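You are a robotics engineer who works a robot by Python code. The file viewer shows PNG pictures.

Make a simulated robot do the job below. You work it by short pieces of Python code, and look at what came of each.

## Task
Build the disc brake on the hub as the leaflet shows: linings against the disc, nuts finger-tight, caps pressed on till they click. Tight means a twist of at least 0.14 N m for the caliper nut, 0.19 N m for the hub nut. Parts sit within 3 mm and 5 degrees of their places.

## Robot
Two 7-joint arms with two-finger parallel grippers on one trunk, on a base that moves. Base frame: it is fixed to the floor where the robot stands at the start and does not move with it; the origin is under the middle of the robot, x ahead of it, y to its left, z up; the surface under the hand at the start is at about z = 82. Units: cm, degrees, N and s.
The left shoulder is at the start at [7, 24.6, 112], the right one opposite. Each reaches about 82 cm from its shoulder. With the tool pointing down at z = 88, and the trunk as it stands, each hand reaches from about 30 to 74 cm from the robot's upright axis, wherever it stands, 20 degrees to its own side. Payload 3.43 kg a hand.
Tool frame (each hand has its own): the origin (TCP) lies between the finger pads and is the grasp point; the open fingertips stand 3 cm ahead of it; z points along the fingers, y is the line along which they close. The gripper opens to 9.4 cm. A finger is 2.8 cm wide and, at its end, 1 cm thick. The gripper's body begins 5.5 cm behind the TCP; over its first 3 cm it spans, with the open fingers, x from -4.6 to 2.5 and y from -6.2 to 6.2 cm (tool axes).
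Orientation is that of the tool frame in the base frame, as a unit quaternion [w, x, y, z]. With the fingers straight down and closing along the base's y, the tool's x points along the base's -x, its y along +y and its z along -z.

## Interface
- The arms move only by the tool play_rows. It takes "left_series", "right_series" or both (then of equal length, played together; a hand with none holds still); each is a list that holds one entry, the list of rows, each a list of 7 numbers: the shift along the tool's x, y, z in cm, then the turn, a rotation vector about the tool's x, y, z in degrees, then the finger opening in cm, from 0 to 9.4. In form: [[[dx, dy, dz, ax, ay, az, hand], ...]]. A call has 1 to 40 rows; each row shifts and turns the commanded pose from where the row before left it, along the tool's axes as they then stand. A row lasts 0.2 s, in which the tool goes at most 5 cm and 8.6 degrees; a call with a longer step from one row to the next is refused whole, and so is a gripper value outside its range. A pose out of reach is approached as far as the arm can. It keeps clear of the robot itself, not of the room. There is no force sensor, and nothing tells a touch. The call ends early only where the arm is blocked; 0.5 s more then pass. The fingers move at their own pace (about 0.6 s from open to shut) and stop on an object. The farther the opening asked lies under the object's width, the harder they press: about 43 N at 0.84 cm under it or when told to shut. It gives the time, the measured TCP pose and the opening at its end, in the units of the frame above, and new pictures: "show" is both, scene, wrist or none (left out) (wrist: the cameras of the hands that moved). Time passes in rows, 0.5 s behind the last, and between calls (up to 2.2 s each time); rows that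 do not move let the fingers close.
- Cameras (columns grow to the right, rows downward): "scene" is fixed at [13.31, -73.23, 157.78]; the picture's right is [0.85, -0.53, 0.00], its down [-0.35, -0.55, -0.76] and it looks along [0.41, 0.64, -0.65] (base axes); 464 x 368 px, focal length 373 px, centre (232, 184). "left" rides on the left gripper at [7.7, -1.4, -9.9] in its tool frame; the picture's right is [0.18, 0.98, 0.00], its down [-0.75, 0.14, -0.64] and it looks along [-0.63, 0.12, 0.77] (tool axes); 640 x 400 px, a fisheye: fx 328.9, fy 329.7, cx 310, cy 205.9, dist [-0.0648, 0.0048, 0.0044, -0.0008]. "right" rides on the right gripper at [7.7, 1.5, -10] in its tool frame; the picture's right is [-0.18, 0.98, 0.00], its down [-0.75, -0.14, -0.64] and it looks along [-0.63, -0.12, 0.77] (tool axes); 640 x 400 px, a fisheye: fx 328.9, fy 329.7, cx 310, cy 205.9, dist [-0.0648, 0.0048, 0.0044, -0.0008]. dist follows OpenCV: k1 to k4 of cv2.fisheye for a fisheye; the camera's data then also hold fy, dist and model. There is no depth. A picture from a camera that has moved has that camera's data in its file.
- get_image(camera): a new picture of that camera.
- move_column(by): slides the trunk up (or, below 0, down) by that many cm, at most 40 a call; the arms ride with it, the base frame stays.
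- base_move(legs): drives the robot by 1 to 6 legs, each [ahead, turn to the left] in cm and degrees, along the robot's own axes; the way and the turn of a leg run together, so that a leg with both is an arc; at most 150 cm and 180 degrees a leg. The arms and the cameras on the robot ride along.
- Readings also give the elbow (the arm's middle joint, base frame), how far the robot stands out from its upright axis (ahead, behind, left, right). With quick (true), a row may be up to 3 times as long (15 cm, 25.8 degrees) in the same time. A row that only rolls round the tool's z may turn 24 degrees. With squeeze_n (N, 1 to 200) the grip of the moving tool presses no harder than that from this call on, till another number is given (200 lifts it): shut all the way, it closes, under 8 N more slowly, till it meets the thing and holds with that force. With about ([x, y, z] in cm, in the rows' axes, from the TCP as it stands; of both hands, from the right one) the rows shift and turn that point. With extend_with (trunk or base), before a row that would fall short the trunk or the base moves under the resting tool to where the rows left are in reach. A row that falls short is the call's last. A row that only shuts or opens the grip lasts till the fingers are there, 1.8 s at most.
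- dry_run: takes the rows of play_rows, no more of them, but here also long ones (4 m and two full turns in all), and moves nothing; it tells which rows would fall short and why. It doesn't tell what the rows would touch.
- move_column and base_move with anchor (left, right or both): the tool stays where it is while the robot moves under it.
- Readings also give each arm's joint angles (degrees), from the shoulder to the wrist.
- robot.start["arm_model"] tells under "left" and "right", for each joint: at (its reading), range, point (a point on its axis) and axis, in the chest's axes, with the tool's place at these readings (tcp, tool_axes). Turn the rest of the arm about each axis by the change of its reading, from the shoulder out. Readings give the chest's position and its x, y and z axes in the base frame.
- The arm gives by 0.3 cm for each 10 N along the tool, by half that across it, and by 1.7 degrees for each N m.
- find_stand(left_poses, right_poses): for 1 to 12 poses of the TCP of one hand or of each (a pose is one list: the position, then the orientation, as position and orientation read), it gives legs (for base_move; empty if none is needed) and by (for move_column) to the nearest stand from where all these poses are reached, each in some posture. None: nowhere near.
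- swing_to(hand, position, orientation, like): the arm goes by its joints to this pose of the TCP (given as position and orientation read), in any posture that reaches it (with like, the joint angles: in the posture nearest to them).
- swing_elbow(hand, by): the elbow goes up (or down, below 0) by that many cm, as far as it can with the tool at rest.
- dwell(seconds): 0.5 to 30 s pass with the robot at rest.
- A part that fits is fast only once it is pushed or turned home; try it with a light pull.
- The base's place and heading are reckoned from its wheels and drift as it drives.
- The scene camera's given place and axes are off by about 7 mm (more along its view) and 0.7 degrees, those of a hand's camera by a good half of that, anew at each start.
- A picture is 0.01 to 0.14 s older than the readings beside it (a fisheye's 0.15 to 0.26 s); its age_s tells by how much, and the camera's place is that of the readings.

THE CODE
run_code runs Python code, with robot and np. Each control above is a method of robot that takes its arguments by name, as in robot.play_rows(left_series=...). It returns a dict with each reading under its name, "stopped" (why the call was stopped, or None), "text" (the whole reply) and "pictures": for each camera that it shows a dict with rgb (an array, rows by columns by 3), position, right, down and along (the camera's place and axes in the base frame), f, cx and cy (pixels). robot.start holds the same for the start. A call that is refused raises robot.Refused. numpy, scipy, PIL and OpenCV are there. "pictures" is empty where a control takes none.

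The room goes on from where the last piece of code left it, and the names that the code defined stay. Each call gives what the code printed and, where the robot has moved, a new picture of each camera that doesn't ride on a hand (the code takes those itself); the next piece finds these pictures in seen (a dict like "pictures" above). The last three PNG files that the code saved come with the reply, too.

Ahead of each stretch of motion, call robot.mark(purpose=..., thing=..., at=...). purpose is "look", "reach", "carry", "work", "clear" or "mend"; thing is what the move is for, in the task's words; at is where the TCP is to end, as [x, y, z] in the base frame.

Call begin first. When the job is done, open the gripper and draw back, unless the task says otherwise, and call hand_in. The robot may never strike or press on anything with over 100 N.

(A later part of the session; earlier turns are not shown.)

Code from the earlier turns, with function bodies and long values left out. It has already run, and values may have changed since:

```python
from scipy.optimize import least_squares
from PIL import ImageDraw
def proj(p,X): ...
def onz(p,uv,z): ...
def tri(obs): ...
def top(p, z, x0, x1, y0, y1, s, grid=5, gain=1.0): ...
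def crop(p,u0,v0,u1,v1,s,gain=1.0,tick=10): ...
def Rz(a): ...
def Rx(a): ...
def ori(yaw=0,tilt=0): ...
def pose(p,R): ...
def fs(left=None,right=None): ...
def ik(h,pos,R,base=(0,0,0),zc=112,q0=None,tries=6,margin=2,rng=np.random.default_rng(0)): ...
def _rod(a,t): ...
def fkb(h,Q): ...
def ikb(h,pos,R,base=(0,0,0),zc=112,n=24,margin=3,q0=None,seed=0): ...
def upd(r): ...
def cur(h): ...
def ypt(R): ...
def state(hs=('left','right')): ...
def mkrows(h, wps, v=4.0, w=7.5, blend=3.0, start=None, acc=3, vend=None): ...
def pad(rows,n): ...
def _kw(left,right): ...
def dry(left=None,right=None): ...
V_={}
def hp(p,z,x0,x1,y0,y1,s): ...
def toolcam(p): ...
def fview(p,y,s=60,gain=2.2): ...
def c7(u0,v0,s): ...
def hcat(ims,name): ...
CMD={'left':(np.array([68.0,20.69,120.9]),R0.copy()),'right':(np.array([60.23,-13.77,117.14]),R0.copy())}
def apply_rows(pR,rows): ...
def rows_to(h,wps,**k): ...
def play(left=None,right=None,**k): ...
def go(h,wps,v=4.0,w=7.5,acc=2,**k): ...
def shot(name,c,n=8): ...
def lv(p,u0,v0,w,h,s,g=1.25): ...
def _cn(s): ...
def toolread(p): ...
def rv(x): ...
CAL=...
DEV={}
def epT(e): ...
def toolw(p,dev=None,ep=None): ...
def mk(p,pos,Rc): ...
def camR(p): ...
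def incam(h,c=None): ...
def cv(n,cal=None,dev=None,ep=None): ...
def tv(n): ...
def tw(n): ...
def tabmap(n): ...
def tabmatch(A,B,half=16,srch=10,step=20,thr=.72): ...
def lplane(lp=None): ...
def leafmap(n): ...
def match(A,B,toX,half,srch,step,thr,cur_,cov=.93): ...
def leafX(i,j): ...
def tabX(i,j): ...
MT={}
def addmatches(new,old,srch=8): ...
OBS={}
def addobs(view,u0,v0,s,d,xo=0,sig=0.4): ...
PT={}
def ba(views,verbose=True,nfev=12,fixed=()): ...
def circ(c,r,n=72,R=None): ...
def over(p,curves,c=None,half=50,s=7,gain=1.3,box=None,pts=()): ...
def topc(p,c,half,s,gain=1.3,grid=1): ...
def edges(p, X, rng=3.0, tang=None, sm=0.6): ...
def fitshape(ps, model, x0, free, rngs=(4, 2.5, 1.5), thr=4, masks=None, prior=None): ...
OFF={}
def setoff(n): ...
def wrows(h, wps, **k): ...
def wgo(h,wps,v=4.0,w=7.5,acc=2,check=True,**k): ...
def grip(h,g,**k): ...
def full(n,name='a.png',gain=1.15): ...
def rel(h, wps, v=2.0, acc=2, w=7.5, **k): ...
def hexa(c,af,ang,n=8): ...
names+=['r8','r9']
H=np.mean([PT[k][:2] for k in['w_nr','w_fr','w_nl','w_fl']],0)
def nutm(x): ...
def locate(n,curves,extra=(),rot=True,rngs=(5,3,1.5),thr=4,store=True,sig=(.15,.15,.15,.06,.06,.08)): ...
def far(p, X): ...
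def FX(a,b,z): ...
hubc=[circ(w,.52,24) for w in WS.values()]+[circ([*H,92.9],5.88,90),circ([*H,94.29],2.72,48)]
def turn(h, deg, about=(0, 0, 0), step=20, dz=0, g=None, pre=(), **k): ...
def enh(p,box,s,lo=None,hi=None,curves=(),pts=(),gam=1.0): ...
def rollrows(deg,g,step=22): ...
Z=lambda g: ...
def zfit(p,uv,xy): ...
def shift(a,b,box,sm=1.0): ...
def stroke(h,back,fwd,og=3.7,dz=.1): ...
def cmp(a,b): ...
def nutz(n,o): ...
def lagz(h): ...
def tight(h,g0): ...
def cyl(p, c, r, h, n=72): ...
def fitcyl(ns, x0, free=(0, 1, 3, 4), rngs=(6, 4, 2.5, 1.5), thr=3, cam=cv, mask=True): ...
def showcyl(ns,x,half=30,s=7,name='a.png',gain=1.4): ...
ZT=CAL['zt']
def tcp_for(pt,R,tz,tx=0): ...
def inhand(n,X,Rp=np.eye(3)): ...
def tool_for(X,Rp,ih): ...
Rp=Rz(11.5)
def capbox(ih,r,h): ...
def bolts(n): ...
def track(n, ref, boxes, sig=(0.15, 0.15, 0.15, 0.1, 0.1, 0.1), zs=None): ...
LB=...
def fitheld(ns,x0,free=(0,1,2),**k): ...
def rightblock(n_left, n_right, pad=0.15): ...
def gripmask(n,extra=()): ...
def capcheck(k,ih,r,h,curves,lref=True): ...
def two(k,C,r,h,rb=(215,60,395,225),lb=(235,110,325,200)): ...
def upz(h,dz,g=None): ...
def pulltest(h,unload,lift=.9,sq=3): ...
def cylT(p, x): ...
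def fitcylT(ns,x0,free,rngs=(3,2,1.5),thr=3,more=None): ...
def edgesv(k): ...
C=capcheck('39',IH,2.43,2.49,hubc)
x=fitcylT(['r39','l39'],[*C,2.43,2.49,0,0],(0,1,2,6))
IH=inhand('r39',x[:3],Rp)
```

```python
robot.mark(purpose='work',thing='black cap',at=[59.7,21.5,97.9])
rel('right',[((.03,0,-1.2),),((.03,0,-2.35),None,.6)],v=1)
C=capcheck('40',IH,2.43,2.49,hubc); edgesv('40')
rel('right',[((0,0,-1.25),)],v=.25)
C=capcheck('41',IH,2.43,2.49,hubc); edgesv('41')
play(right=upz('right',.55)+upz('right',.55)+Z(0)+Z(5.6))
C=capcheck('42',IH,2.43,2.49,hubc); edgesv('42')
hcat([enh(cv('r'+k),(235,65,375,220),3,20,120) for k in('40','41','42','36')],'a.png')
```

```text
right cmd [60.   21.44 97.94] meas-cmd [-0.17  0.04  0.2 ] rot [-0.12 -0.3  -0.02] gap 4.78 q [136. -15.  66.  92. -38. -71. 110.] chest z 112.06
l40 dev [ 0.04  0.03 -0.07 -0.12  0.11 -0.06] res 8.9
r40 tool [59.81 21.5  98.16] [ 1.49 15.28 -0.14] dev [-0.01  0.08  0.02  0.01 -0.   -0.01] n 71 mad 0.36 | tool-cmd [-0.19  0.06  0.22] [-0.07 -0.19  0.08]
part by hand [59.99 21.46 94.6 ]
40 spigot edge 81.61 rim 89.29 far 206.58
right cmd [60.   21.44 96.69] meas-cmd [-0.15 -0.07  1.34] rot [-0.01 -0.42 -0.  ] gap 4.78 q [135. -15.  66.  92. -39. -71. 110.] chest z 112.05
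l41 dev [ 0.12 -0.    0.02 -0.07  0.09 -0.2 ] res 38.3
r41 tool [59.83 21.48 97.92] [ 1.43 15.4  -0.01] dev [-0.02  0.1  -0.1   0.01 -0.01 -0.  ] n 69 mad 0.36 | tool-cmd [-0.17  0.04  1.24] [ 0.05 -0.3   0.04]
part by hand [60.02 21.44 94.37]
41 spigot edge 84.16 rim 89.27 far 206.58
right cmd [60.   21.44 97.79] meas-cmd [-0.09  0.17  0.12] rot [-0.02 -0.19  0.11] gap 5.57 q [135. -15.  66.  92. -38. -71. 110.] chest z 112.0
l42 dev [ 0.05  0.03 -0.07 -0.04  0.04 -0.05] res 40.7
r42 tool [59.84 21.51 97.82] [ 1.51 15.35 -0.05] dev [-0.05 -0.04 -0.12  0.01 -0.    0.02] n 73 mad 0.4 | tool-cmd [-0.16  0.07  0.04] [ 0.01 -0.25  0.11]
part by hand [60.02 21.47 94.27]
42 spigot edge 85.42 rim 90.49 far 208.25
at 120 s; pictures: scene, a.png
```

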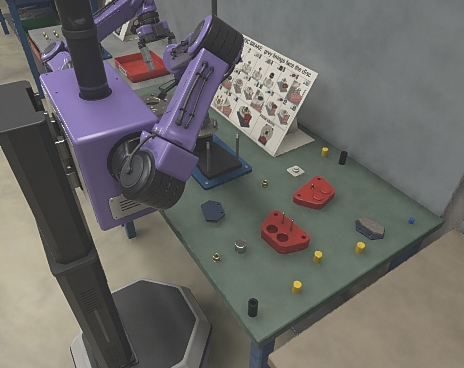

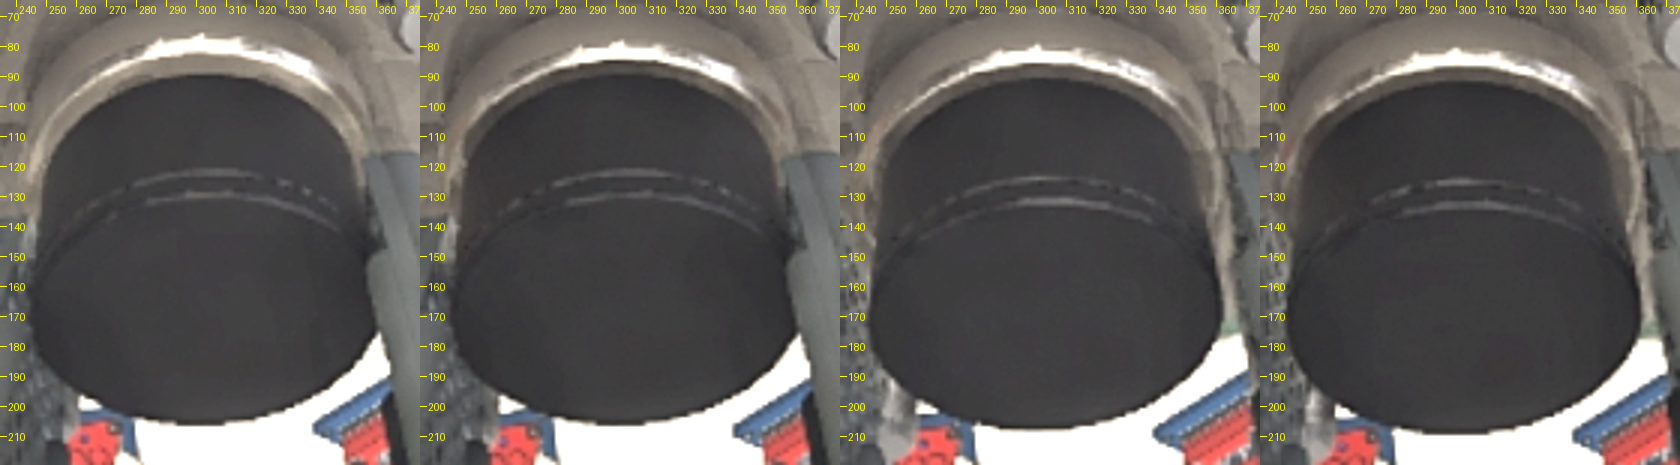

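```python
ims=[]
for n in ['r9','r19','r22','r26']:
    p=cv(n); c=[*H,94.58]; im=top(p,94.58,H[0]-3.2,H[0]+3.2,H[1]-3.2,H[1]+3.2,100,0,1.5); d=ImageDraw.Draw(im)
    for X,col in((circ(c,1.95,60),'cyan'),(onz(p,proj(p,circ([*H,94.29],2.72,60)),94.58),'magenta')):
        for q in X:
            u,v=(H[1]+3.2-q[1])*100,(H[0]+3.2-q[0])*100; d.ellipse([u-1,v-1,u+1,v+1],fill=col)
    ims.append(im)
hcat(ims[:2],'a.png'); hcat(ims[2:],'b.png')
for k in('24','29','30','34','35','36','37','41','42'):
    n='r'+k
    if n not in DEV: locate(n,hubc,extra=[capbox(IH,2.43,2.49)])
    p=cv(n); near=lambda a,b,X:(X[:,0]<H[0]-.7)
    s=fitshape([p],lambda x:[circ(x[:3],x[3],120)],[*H,94.29,2.72],[0,1],rngs=(2,1.5),masks=near)[0]; c=fitshape([p],lambda x:[circ(x[:3],x[3],120)],[*H,94.29,2.43],[0,1],rngs=(2,1.5),masks=near,thr=3)[0]
    print(k,'cap - spigot',(c-s)[:2].round(3).tolist())
```

```text
24 cap - spigot [-0.052, 0.018]
29 cap - spigot [-0.047, 0.013]
30 cap - spigot [-0.044, -0.012]
34 cap - spigot [-0.044, 0.003]
35 cap - spigot [-0.049, 0.005]
36 cap - spigot [-0.043, 0.007]
r37 tool [59.82 21.48 97.83] [ 1.5  15.28  0.05] dev [-0.05  0.01 -0.18  0.01 -0.    0.01] n 66 mad 0.48 | tool-cmd [-0.15  0.04 -0.05] [ 0.11 -0.17  0.13]
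37 cap - spigot [-0.042, -0.003]
41 cap - spigot [-0.045, 0.011]
42 cap - spigot [-0.043, -0.008]
at 120 s; pictures: a.png, b.png
```

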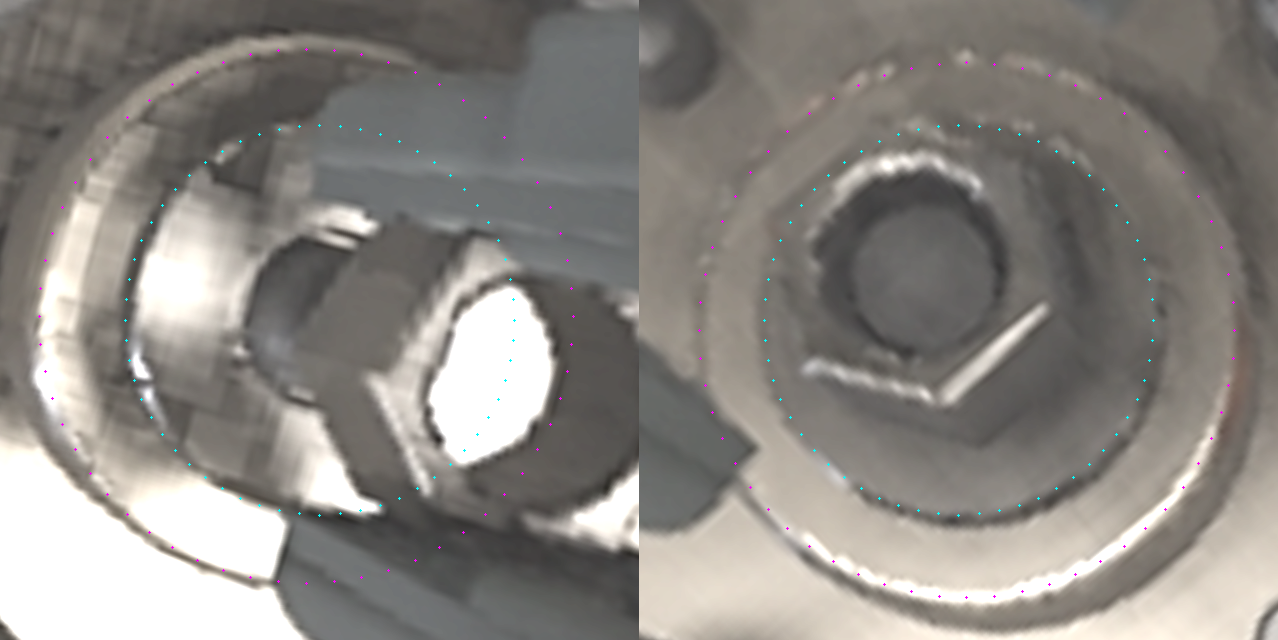

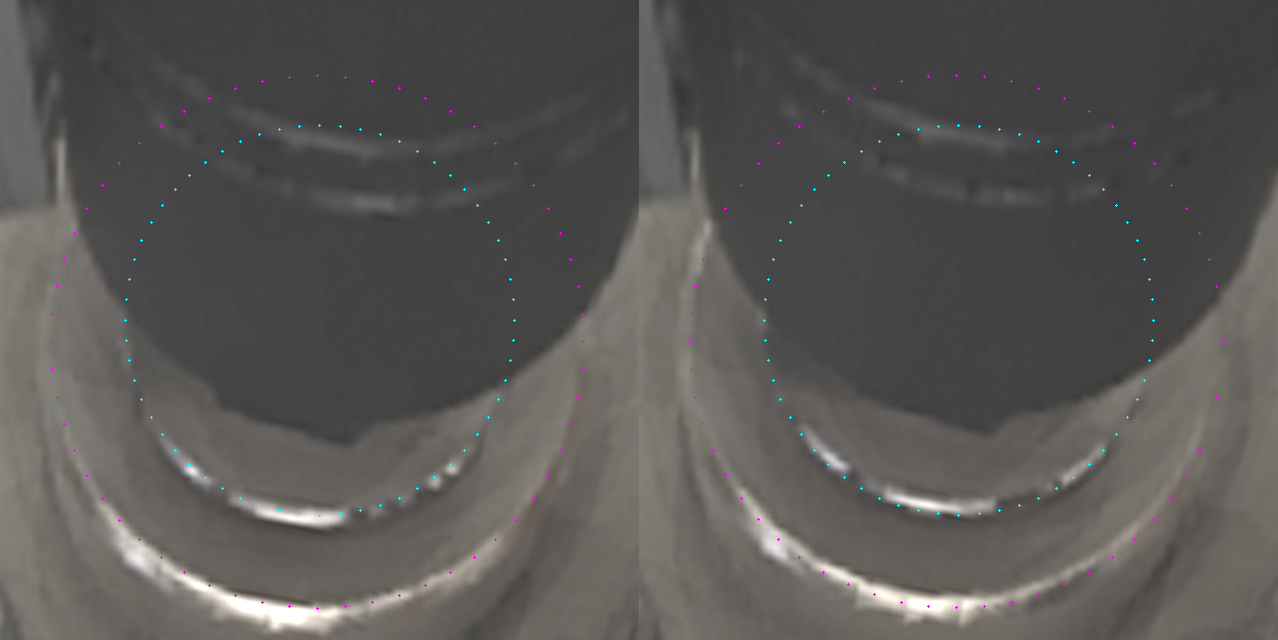

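```python
crop(V_['r1'],185,8,295,102,11,gain=1.3).save('a.png')
crop(V_['r7'],490,80,630,245,8,gain=1.3).save('b.png')
crop(V_['r0'],262,138,358,218,12,gain=1.3).save('c.png')
```

```text
at 120 s; pictures: a.png, b.png, c.png
```

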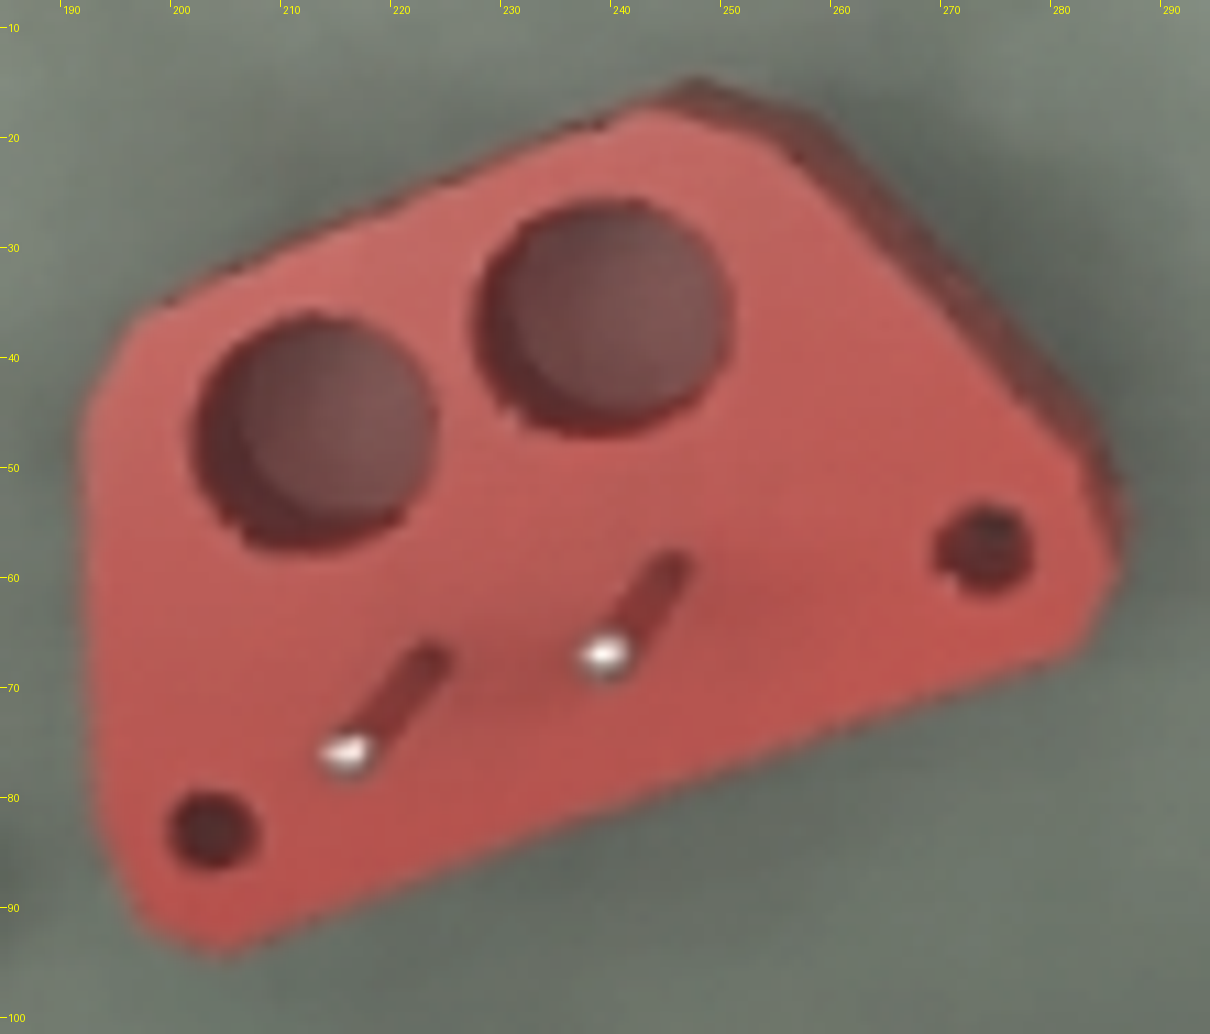

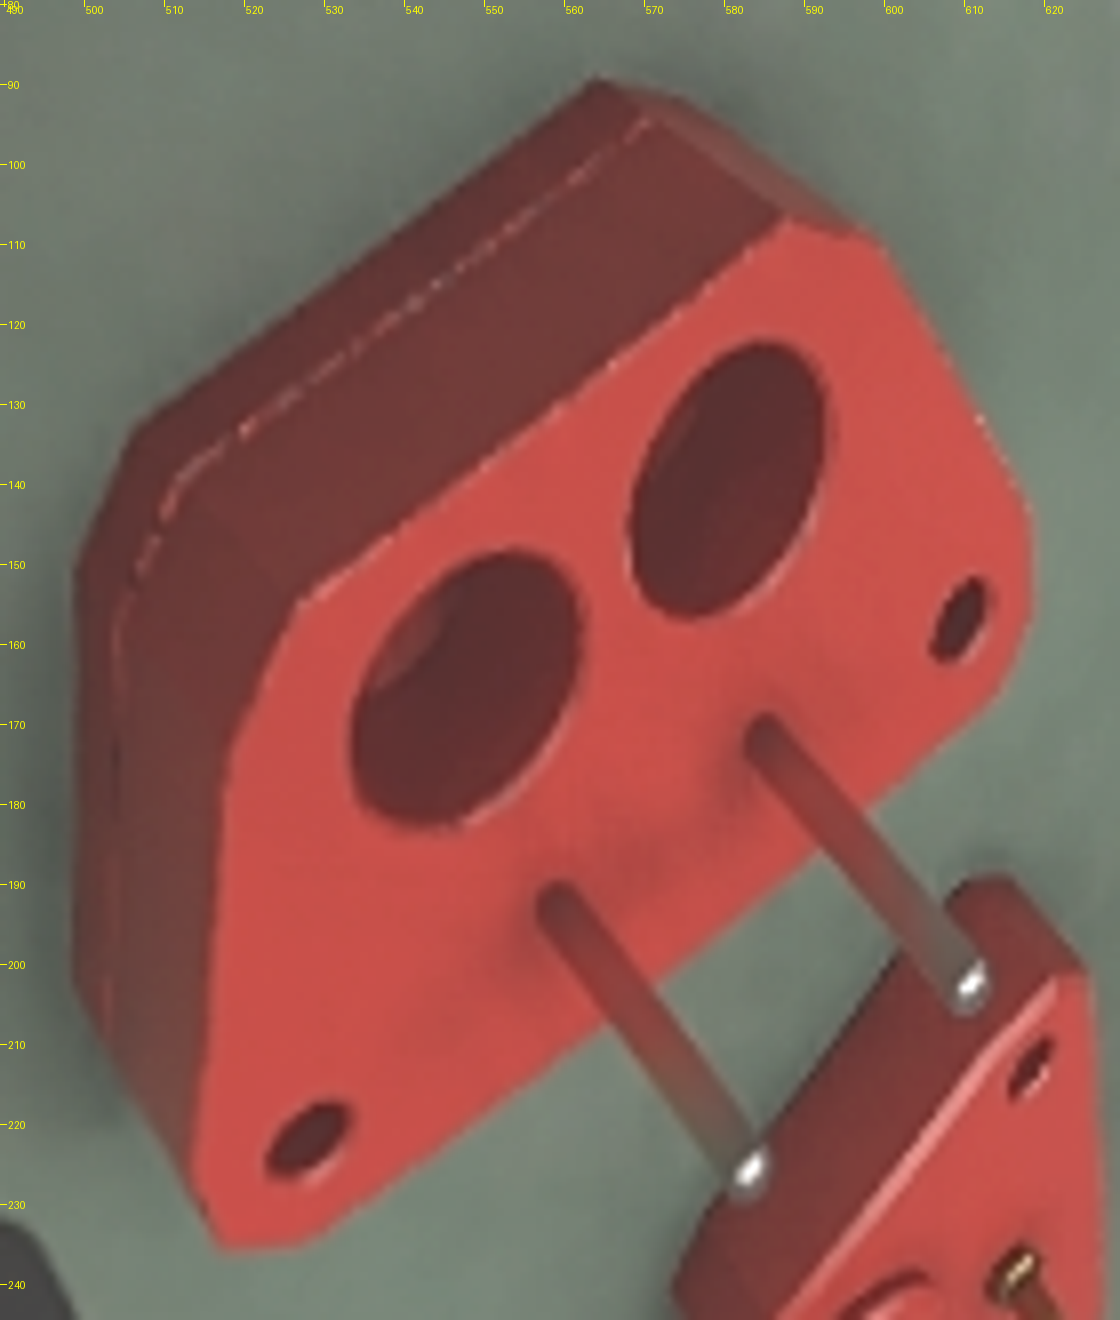

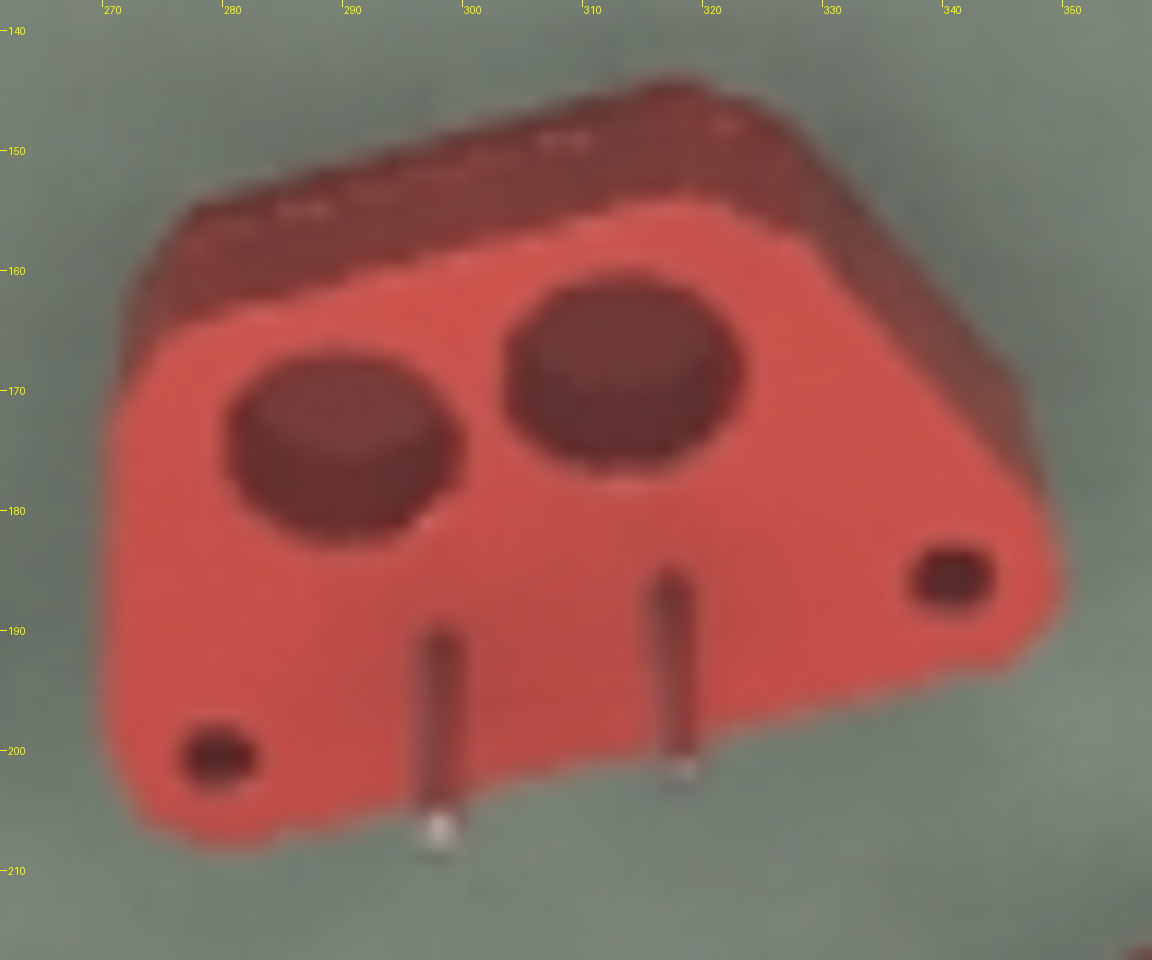

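```python
addobs('r1',185,8,11,dict(i_hR=(213,830),i_hL=(984,551),i_bR=(314,435),i_bL=(604,318),i_pR=(347,753),i_pL=(603,655),i_qR=(431,661),i_qL=(672,568)))
addobs('r7',490,80,8,dict(i_hR=(308,1140),i_hL=(960,619),i_bR=(467,687),i_bL=(727,480),i_pR=(749,1172),i_pL=(969,986),i_qR=(558,903),i_qL=(765,735)),sig=.6)
addobs('r0',262,138,12,dict(i_hR=(218,757),i_hL=(953,578),i_bR=(344,447),i_bL=(624,374),i_pR=(439,828),i_pL=(683,768),i_qR=(441,642),i_qL=(671,583)))
Hold=H.copy(); ba(names,False)
for k in PT:
    if k.startswith('i_'): print(k,PT[k])
print(np.mean([PT[k][:2] for k in['w_nr','w_fr','w_nl','w_fl']],0),Hold,CAL['zt'],CAL['right'])
c=(PT['i_hR']+PT['i_hL'])/2; u=PT['i_hL']-PT['i_hR']; print('spacing',np.linalg.norm(u),np.degrees(np.arctan2(u[1],u[0])),c)
u[2]=0; u/=np.linalg.norm(u); vv=np.array([-u[1],u[0],0])
def loc_(X): return np.array([(X-c)@u,(X-c)@vv,X[2]-ZT])
for k in PT:
    if k.startswith('i_'): print(k,loc_(PT[k]))
pp=c7(185,8,11)
for uv in [(135,318),(80,425),(92,820),(140,920),(225,962),(1075,655),(1118,570),(1080,465),(770,150),(645,105)]: print(loc_(onz(cv('r1'),pp(*uv),c[2])))
# knuckle plate height
print(tri([(cv('r0'),c7(455,90,8)(203,300)),(cv('l0'),c7(210,50,7)(203,222))]))
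```

```text
i_hR [ 63.05 -28.54  85.04]
i_hL [ 61.88 -18.2   85.  ]
i_bR [ 58.33 -25.76  84.96]
i_bL [ 57.89 -21.97  84.94]
i_pR [ 61.53 -25.09  89.17]
i_pL [ 61.15 -21.92  89.16]
i_qR [ 61.56 -25.07  85.23]
i_qL [ 61.16 -21.87  85.23]
[60.05 21.49] [60.05 21.48] 81.9381967588861 [-0.2   0.08 -0.16 -0.44 -0.05 -0.41]
spacing 10.409065215943704 96.42917927284691 [ 62.46 -23.37  85.02]
i_hR [-5.2  0.   3.1]
i_hL [5.2  0.   3.07]
i_bR [-1.92  4.38  3.02]
i_bL [1.9  4.39 3.01]
i_pR [-1.6   1.12  7.23]
i_pL [1.59 1.14 7.23]
i_qR [-1.59  1.09  3.3 ]
i_qL [1.63 1.13 3.3 ]
[-3.46  6.75  3.09]
[-4.66  5.75  3.09]
[-6.66  0.77  3.09]
[-6.64 -0.76  3.09]
[-5.8  -1.74  3.09]
[ 5.79 -1.64  3.09]
[ 6.62 -0.75  3.09]
[6.61 0.67 3.09]
[4.47 5.71 3.09]
[3.29 6.79 3.09]
(array([54.49,  5.86, 84.3 ]), [0.06163487925091495, 0.06681279533387627])
at 120 s; pictures: none, as the robot has not moved
```

```python
IC=c.copy(); IANG=np.degrees(np.arctan2(u[1],u[0]))
def frame(c,ang): return np.array(c,float),Rz(ang)
PIN=IC+Rz(IANG)@[0,1.13,0]; print(PIN)
robot.mark(purpose='clear',thing='black cap',at=[59.8,21.5,102])
play(right=upz('right',1)+upz('right',1.8)+upz('right',1),squeeze_n=200)
shot('l43','left',8); shot('r43','right',8)
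OFF['right']=(np.array([-0.05,0.1,0.15]),np.eye(3))
robot.mark(purpose='reach',thing='inner caliper half',at=[float(PIN[0]),float(PIN[1]),89.6])
wgo('right',[((60,12,104),ori(40,8),5.4),((61,-12,102),ori(135),5.4),((PIN[0],PIN[1],94.5),ori(IANG+90),5.4)],w=8.4)
shot('r44','right'); setoff('r44'); full('r44')
track('l43','l5',LB); hcat([over(cv('l43'),[cyl(cv('l43'),[*H,94.3],2.43,2.49)],box=(240,115,320,190),s=8,gain=1.5),crop(V_['r43'],225,20,385,170,4)],'b.png')
```

```text
[ 61.34 -23.49  85.02]
right cmd [ 60.    21.44 101.59] meas-cmd [-0.21  0.02  0.28] rot [ 0.09 -0.19  0.12] gap 5.57 q [137. -13.  69.  91. -34. -76. 110.] chest z 112.01
right cmd [ 61.39 -23.59  94.35] meas-cmd [0.12 0.09 0.16] rot [ 0.36 -0.21 -0.01] gap 5.37 q [  92.   80.   90.  129.  -52. -111. -102.] chest z 112.2
r44 tool [ 61.41 -23.54  94.53] [-173.51   -0.21   -0.26] off [0.02 0.06 0.18] [ 0.28 -0.18  0.06]
l43 dev [ 0.1   0.04 -0.06 -0.05  0.1  -0.08] res 9.7
at 127 s; pictures: scene, a.png, b.png
```

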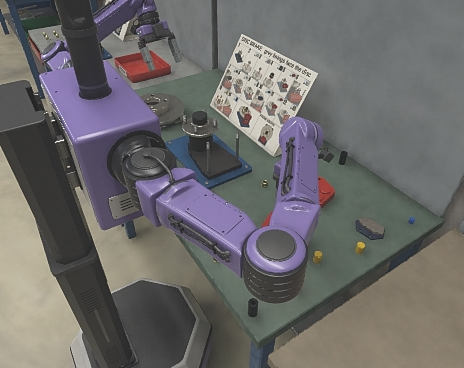

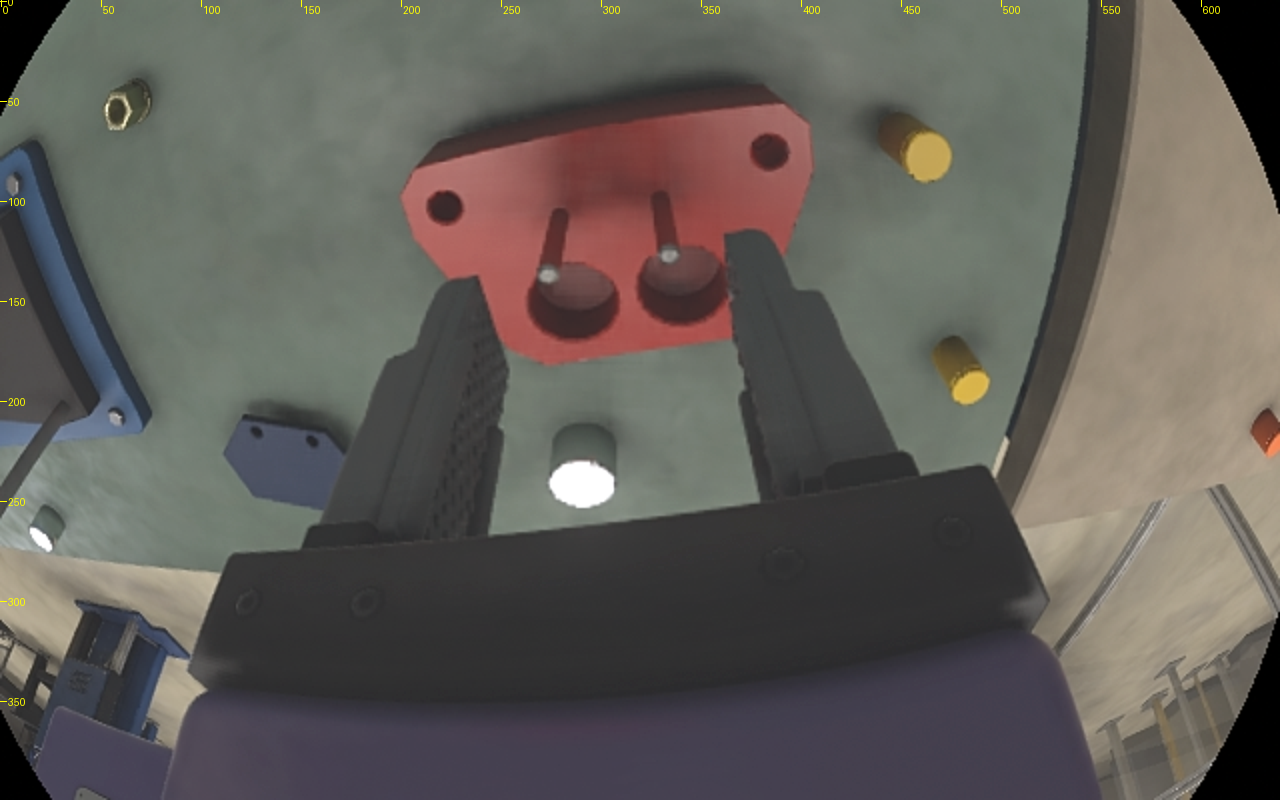

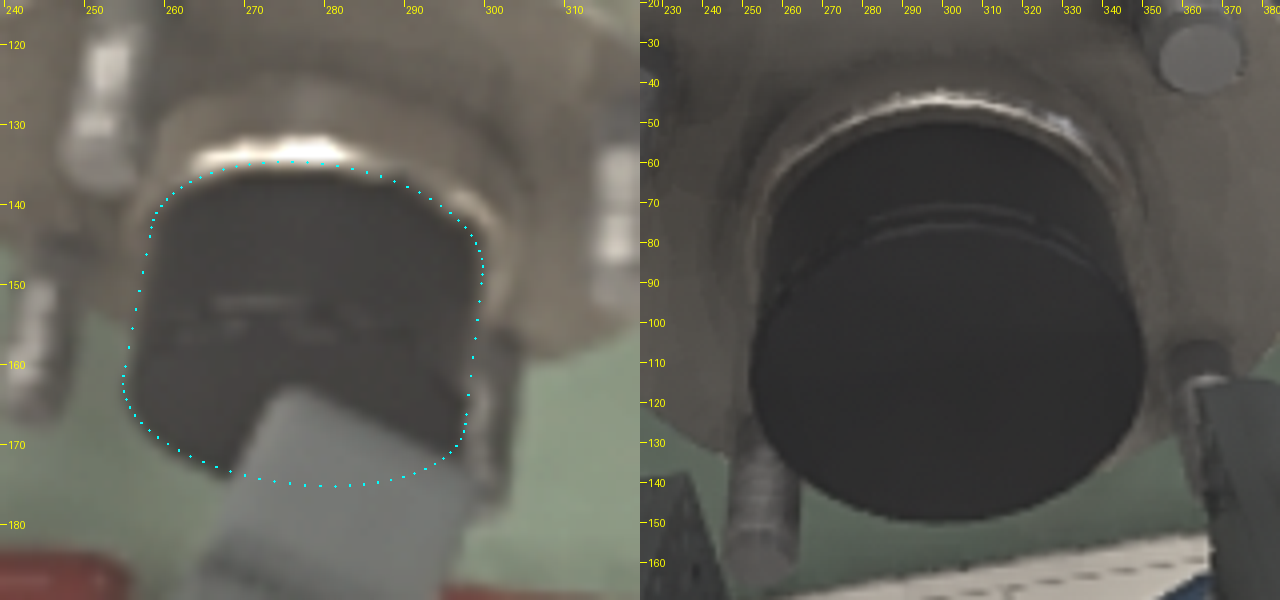

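```python
def poly(P2,z,step=.35,trim=.15):
    P2=np.array(P2,float); out=[]
    for a,b in zip(P2,np.roll(P2,-1,0)):
        L=np.linalg.norm(b-a); n=max(2,int(L/step)); s=np.linspace(trim/L,1-trim/L,n); out.append(a+(b-a)*s[:,None])
    o=np.concatenate(out); return np.c_[o,np.full(len(o),z)]
def sym(Pp): return list(Pp)+[(-a,b) for a,b in Pp[::-1]]
OUT=sym([(5.8,-1.7),(6.62,-.75),(6.62,.72),(4.56,5.73),(3.38,6.78)])
def innerM(hz=3.05,rh=.6,rb=1.55): return [poly(OUT,hz)]+[circ([s*5.2,0,hz],rh,24) for s in(-1,1)]+[circ([s*1.9,4.39,hz],rb,40) for s in(-1,1)]
def PR(x): return rv([x[4],x[5],0])@Rz(x[3])
def place(M,x): return [X@PR(x).T+x[:3] for X in M]
def fitpart(ns,M,x0,free=(0,1,3),rngs=(5,3,1.5),thr=4,cam=None,verbose=True,sig=None):
    cam=cam or cv; x=np.array(x0,float); free=list(free); ps=[cam(n) for n in ns]; ms=[gripmask(n) for n in ns]
    Ms=M if isinstance(M,dict) else {n:M for n in ns}
    for rng in rngs:
        E=[]
        for n,p,m in zip(ns,ps,ms):
            Ls=[];Es=[];Ns=[]
            for L,X in zip(Ms[n],place(Ms[n],x)):
                e,nn,s=edges(p,X,rng); uv=proj(p,X).round().astype(int); ok=(uv[:,0]>5)&(uv[:,0]<634)&(uv[:,1]>4)&(uv[:,1]<394)&(s>thr); ok[ok]&=m[uv[ok,1],uv[ok,0]]
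                Ls.append(L[ok]);Es.append(e[ok]);Ns.append(nn[ok])
            E.append(tuple(map(np.concatenate,(Ls,Es,Ns))))
        def f(y):
            xx=x.copy(); xx[free]=y
            return np.concatenate([((proj(p,L@PR(xx).T+xx[:3])-e)*nn).sum(1) for p,(L,e,nn) in zip(ps,E)]+([(xx-x0)[free]/np.array(sig)[free]*.3] if sig is not None else []))
        s=least_squares(f,x[free],loss='cauchy',f_scale=.5); x[free]=s.x
    if verbose: print('part',x,'n',len(s.fun),'mad',round(np.median(np.abs(s.fun))*1.48,2))
    return x
MI=innerM()
xi=fitpart(['r44'],MI,[IC[0],IC[1],ZT,IANG,0,0]); fitpart(['r44'],MI,xi,(0,1,2,3)); fitpart(['r44','r1','r7'],MI,xi,(0,1,2,3))
over(cv('r44'),place(MI,xi),box=(190,30,415,190),s=6,gain=1.2,pts=[xi[:3]+PR(xi)@[s*1.6,1.13,7.3] for s in(-1,1)]).save('a.png')
```

```text
part [ 62.29 -23.32  81.93  96.38   0.     0.  ] n 131 mad 0.5
part [ 62.37 -23.32  82.1   96.22   0.     0.  ] n 145 mad 0.46
part [ 62.38 -23.36  82.04  96.64   0.     0.  ] n 453 mad 0.41
at 127 s; pictures: a.png
```

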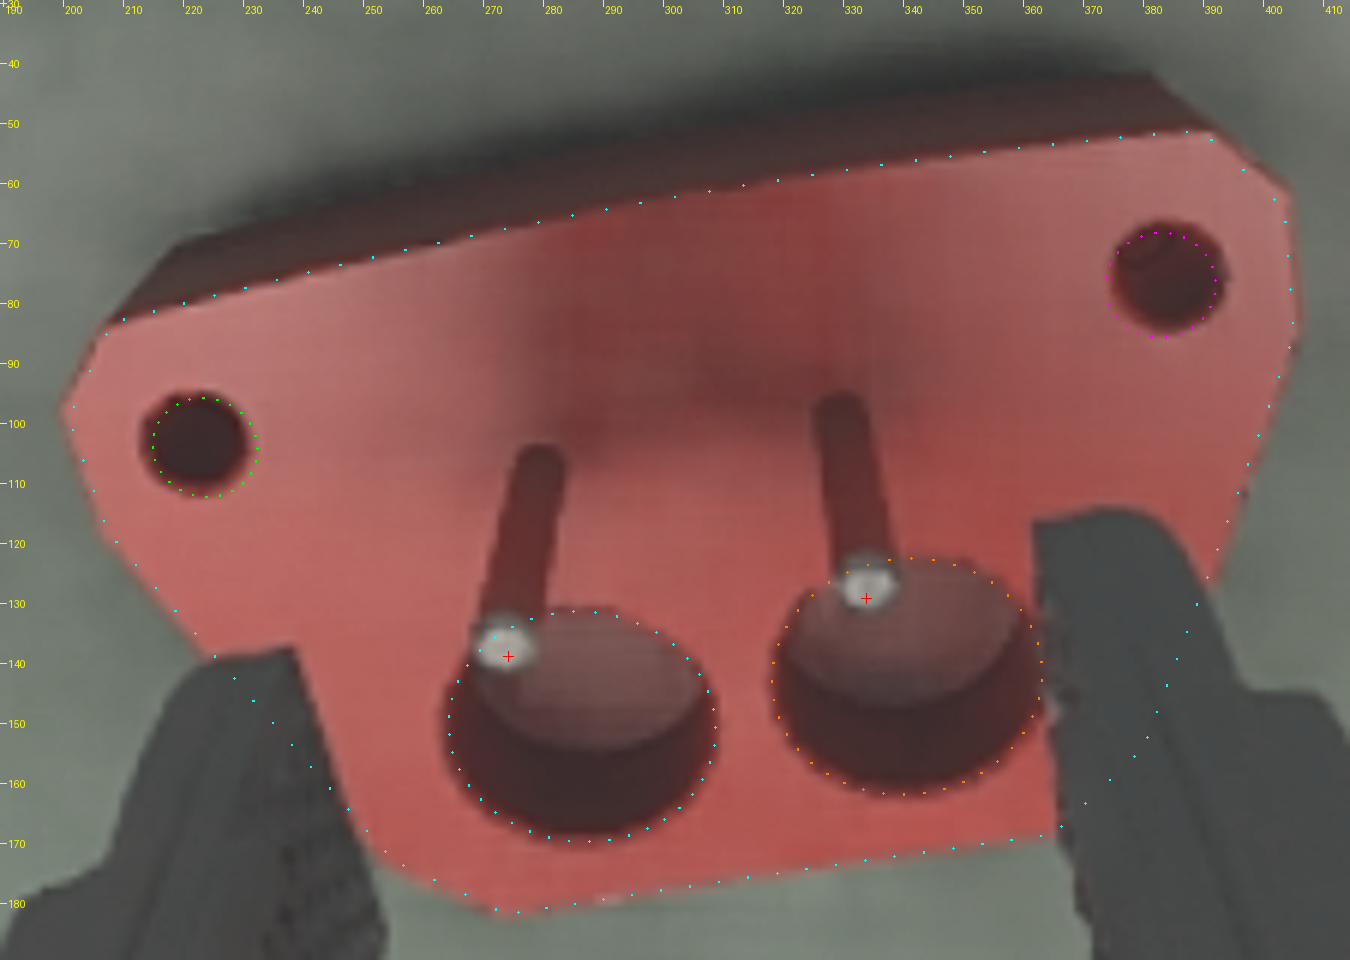

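```python
addobs('r44',190,30,6,dict(i_hL=(194,443),i_hR=(1168,278),i_bL=(580,727),i_bR=(908,679),i_pL=(505,645),i_pR=(868,585)),sig=.4)
for k in('i_qL','i_qR'): OBS.pop(k); PT.pop(k)
addobs('r44',0,0,2,dict(b_nr=(116,417),b_fr=(13,184)),sig=.8)
addmatches(['r44'],names); names+=['r44']; print({k:len(v) for k,v in MT.items() if 'r44' in k}); ba(names,4); setoff('r44')
def innerP(s): return [poly(sym([(s[0],s[1]),(s[2],s[3]),(s[2],s[4]),(s[5],s[6]),(s[7],s[8])]),s[9],.4)[:]]+[circ([q*s[10],0,s[9]],s[11],24) for q in(-1,1)]+[circ([q*s[12],s[13],s[9]],s[14],40) for q in(-1,1)]
def polyn(P2,z,n=12):
    P2=np.array(P2,float); s=np.linspace(.12,.88,n); o=np.concatenate([a+(b-a)*s[:,None] for a,b in zip(P2,np.roll(P2,-1,0))]); return np.c_[o,np.full(len(o),z)]
def innerP(s): return [polyn(sym([(s[0],s[1]),(s[2],s[3]),(s[2],s[4]),(s[5],s[6]),(s[7],s[8])]),s[9])]+[circ([q*s[10],0,s[9]],s[11],24) for q in(-1,1)]+[circ([q*s[12],s[13],s[9]],s[14],40) for q in(-1,1)]
ns=['r44','r1','r7','r0']; ps=[cv(n) for n in ns]; ms=[gripmask(n) for n in ns]
def mk_(a,b,X):
    uv=proj(ps[a],X).round().astype(int); return ms[a][np.clip(uv[:,1],0,399),np.clip(uv[:,0],0,639)]
x,n,e=fitshape(ps,lambda x:place(innerP(x[6:]),x[:6]),np.r_[62.38,-23.36,ZT,96.5,0,0,5.8,-1.7,6.62,-.75,.72,4.56,5.73,3.38,6.78,3.15,5.2,.6,1.9,4.39,1.55],[0,1,3]+list(range(6,21)),rngs=(3,2,1.5),masks=mk_);print(x,n,e)
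xi=x[:6]; SI=x[6:]; MI=innerP(SI)
over(cv('r44'),place(MI,xi),box=(190,30,415,190),s=6,gain=1.2,pts=[PT['i_pL'],PT['i_pR']]).save('a.png')
```

```text
{('l0', 'r44'): 2, ('r0', 'r44'): 7, ('r1', 'r44'): 7}
it 5 cost 631
left [ 0.14 -0.41 -0.41 -0.51 -0.17 -0.28] +- [0.03 0.02 0.05 0.04 0.04 0.05]
right [-0.21  0.07 -0.16 -0.45 -0.04 -0.43] +- [0.02 0.01 0.04 0.03 0.04 0.05]
zt [81.95] +- [0.05]
lp [-2.05  4.98  0.04] +- [0.04 0.04 0.05]
fin [1.37 0.11 0.3 ] +- [0.01 0.01 0.02]
('ep', 0) [0.1  0.1  0.04] +- [0.06 0.06 0.06]
r7 [ 0.06  0.05  0.05  0.04  0.03 -0.04]
r8 [-0.01 -0.04 -0.03 -0.01  0.    0.01]
r9 [ 0.06 -0.    0.14  0.01 -0.05 -0.1 ]
r44 [-0.01 -0.04 -0.14 -0.02 -0.02  0.07]
b_nr [53.07  4.98 83.52] [0.05 0.05 0.07] {}
b_nl [52.41 30.57 83.6 ] [0.04 0.05 0.07] {}
b_fr [67.89  5.31 83.52] [0.04 0.04 0.07] {}
b_fl [67.18 30.97 83.59] [0.05 0.05 0.09] {}
sp [60.09 21.46 95.78] [0.04 0.05 0.06] {}
w_nr [56.6  17.87 95.9 ] [0.03 0.04 0.06] {'r1': 3.2, 'l2': 1.6}
w_nl [56.43 24.92 95.96] [0.03 0.04 0.05] {'l5': 1.6}
w_fr [63.65 18.05 95.84] [0.03 0.03 0.05] {'l0': 1.7, 'r1': 2.4, 'l2': 3.0, 'l1': 2.2}
w_fl [63.52 25.12 95.89] [0.03 0.03 0.06] {'l5': 1.6}
c_n [55.3   7.35 96.05] [0.05 0.05 0.09] {}
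c_f [65.64  7.64 95.94] [0.04 0.04 0.07] {'l0': 2.1, 'r1': 1.6, 'l1': 1.8}
i_hR [ 63.03 -28.54  85.09] [0.04 0.04 0.07] {}
i_hL [ 61.86 -18.17  85.07] [0.04 0.04 0.06] {}
i_bR [ 58.28 -25.74  85.05] [0.04 0.04 0.06] {}
i_bL [ 57.86 -21.97  85.01] [0.04 0.04 0.06] {}
i_pR [ 61.52 -25.08  89.2 ] [0.04 0.04 0.06] {}
i_pL [ 61.15 -21.89  89.2 ] [0.04 0.04 0.06] {}
tab 1284 mad 0.58; leaf 1116 mad 0.18; fin 34 mad 1.06; 
r44 tool [ 61.4  -23.57  94.39] [-173.44   -0.23   -0.23] off [0.01 0.02 0.04] [ 0.26 -0.2   0.13]
[ 62.45 -23.36  81.93  96.54   0.     0.     5.77  -1.6    6.57  -0.81   0.82   4.62   5.74   3.35   6.79   3.16   5.2    0.6    1.9    4.4    1.56] 727 0.33
at 127 s; pictures: a.png
```

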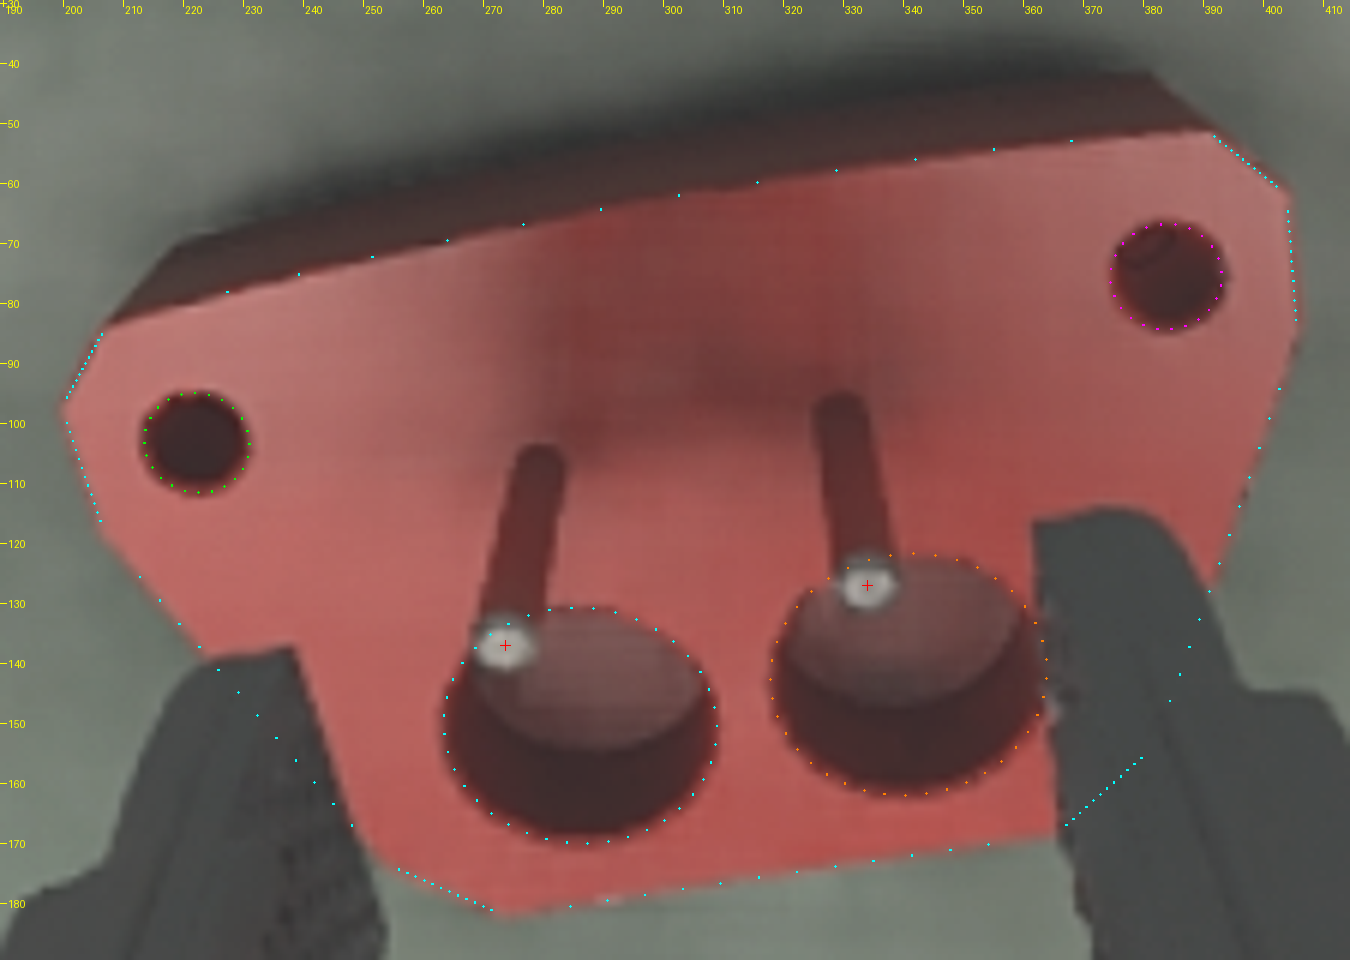

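```python
PIN=(PT['i_pL']+PT['i_pR'])/2; Rg=ori(xi[3]+90)
wgo('right',[((PIN[0],PIN[1],91.5),Rg,5.2),((PIN[0],PIN[1],89.6),Rg,5.2,1.5)],v=2.5)
grip('right',0)
shot('r45','right'); setoff('r45')
x=fitpart(['r45'],MI,xi,(0,1,2,3)); x=fitpart(['r45'],MI,x,(0,1,2,3,4,5),rngs=(2,1.5))
over(cv('r45'),place(MI,x),box=(160,40,450,240),s=5,gain=1.2).save('a.png')
```

```text
right cmd [ 61.33 -23.51  89.56] meas-cmd [-0.08  0.22  0.1 ] rot [ 0.02 -0.1   0.13] gap 5.2 q [  88.   80.   86.  129.  -61. -104. -104.] chest z 111.67
right cmd [ 61.33 -23.51  89.56] meas-cmd [-0.06  0.21  0.08] rot [ 0.02 -0.1   0.02] gap 3.78 q [  88.   80.   86.  129.  -61. -104. -104.] chest z 111.67
r45 tool [ 61.2  -23.38  89.62] [-173.53    0.13    0.21] off [-0.13  0.13  0.06] [ 0.04 -0.1   0.07]
part [ 62.37 -23.24  82.06  96.64   0.     0.  ] n 138 mad 0.4
part [ 62.39 -23.24  82.1   96.96  -0.61  -0.37] n 136 mad 0.3
at 129 s; pictures: scene, a.png
```

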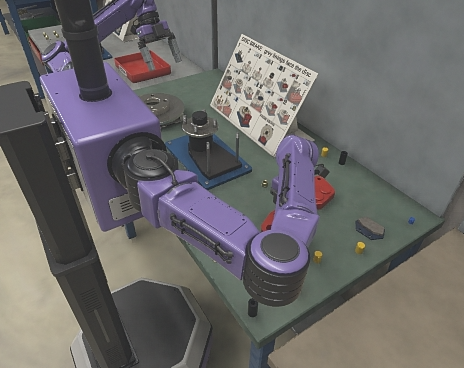

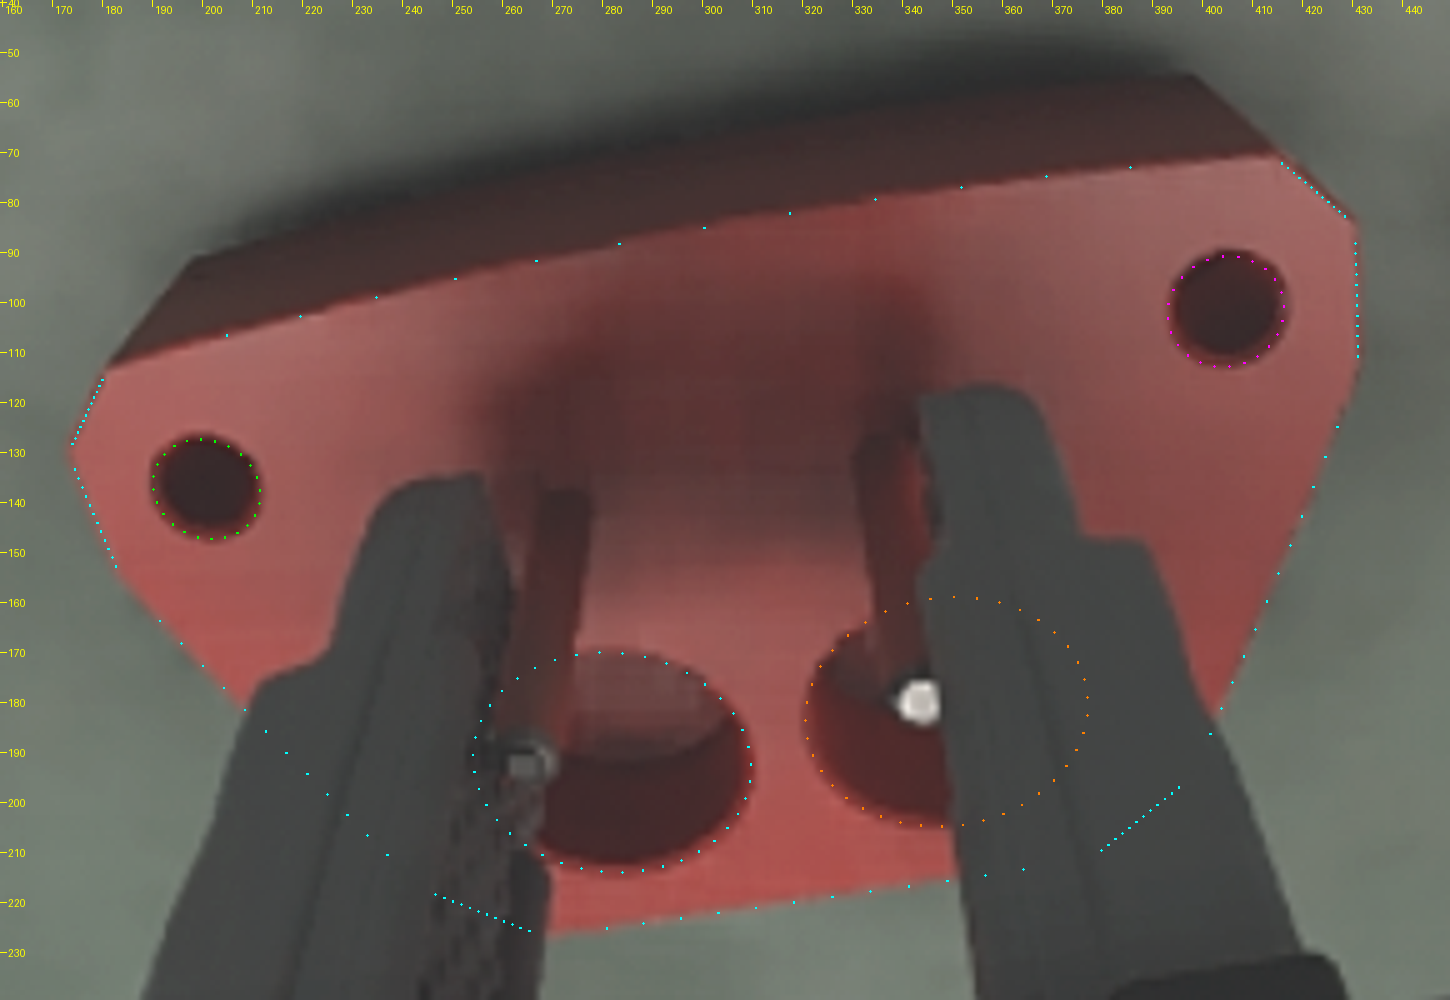

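```python
x=fitpart(['r45'],MI,x*[1,1,1,1,0,0],(0,1,2,3),rngs=(2,1.5)); IH=inhand('r45',x[:3],PR(x)); print(IH[0])
CS=(PT['c_n']+PT['c_f'])/2; CANG=1.55; print(CS)
T,RT=tool_for([CS[0],CS[1],96.9],Rz(CANG),IH); print(T,ypt(RT))
robot.mark(purpose='carry',thing='inner caliper half',at=[float(T[0]),float(T[1]),float(T[2]-12.5)])
OFF['right']=(np.array([-0.1,0.1,0.0]),np.eye(3))
wgo('right',[((PIN[0],PIN[1],93),None,None,2),((61,-19,100),ori(165)),((60.7,-6,106),ori(115)),(T+[0,0,1.8],RT),(T,RT,None,1.2)],v=3.5,acc=2.5)
shot('r46','right',12); shot('l46','left',12); full('r46'); crop(V_['l46'],190,90,350,260,6,gain=1.3).save('b.png')
print('slip',shift(V_['r45']['rgb'],V_['r46']['rgb'],(185,120,218,152)),shift(V_['r45']['rgb'],V_['r46']['rgb'],(388,84,422,118)),shift(V_['r45']['rgb'],V_['r46']['rgb'],(285,185,330,220)))
```

```text
part [ 62.37 -23.24  82.07  96.67  -0.    -0.  ] n 132 mad 0.38
[ 1.2  -0.03  7.54]
[60.47  7.5  96.  ]
[ 60.44   8.68 104.45] [91.35  0.13  0.21]
right cmd [ 60.54   8.58 104.45] meas-cmd [-0.25 -0.08  0.07] rot [-0.2  -0.13  0.43] gap 3.78 q [ 120.   17.   81.  105.  -30. -101.   24.] chest z 111.95
slip [ 0.85 -0.65] [ 0.33 -0.98] [ 0.52 -0.95]
at 134 s; pictures: scene, a.png, b.png
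```

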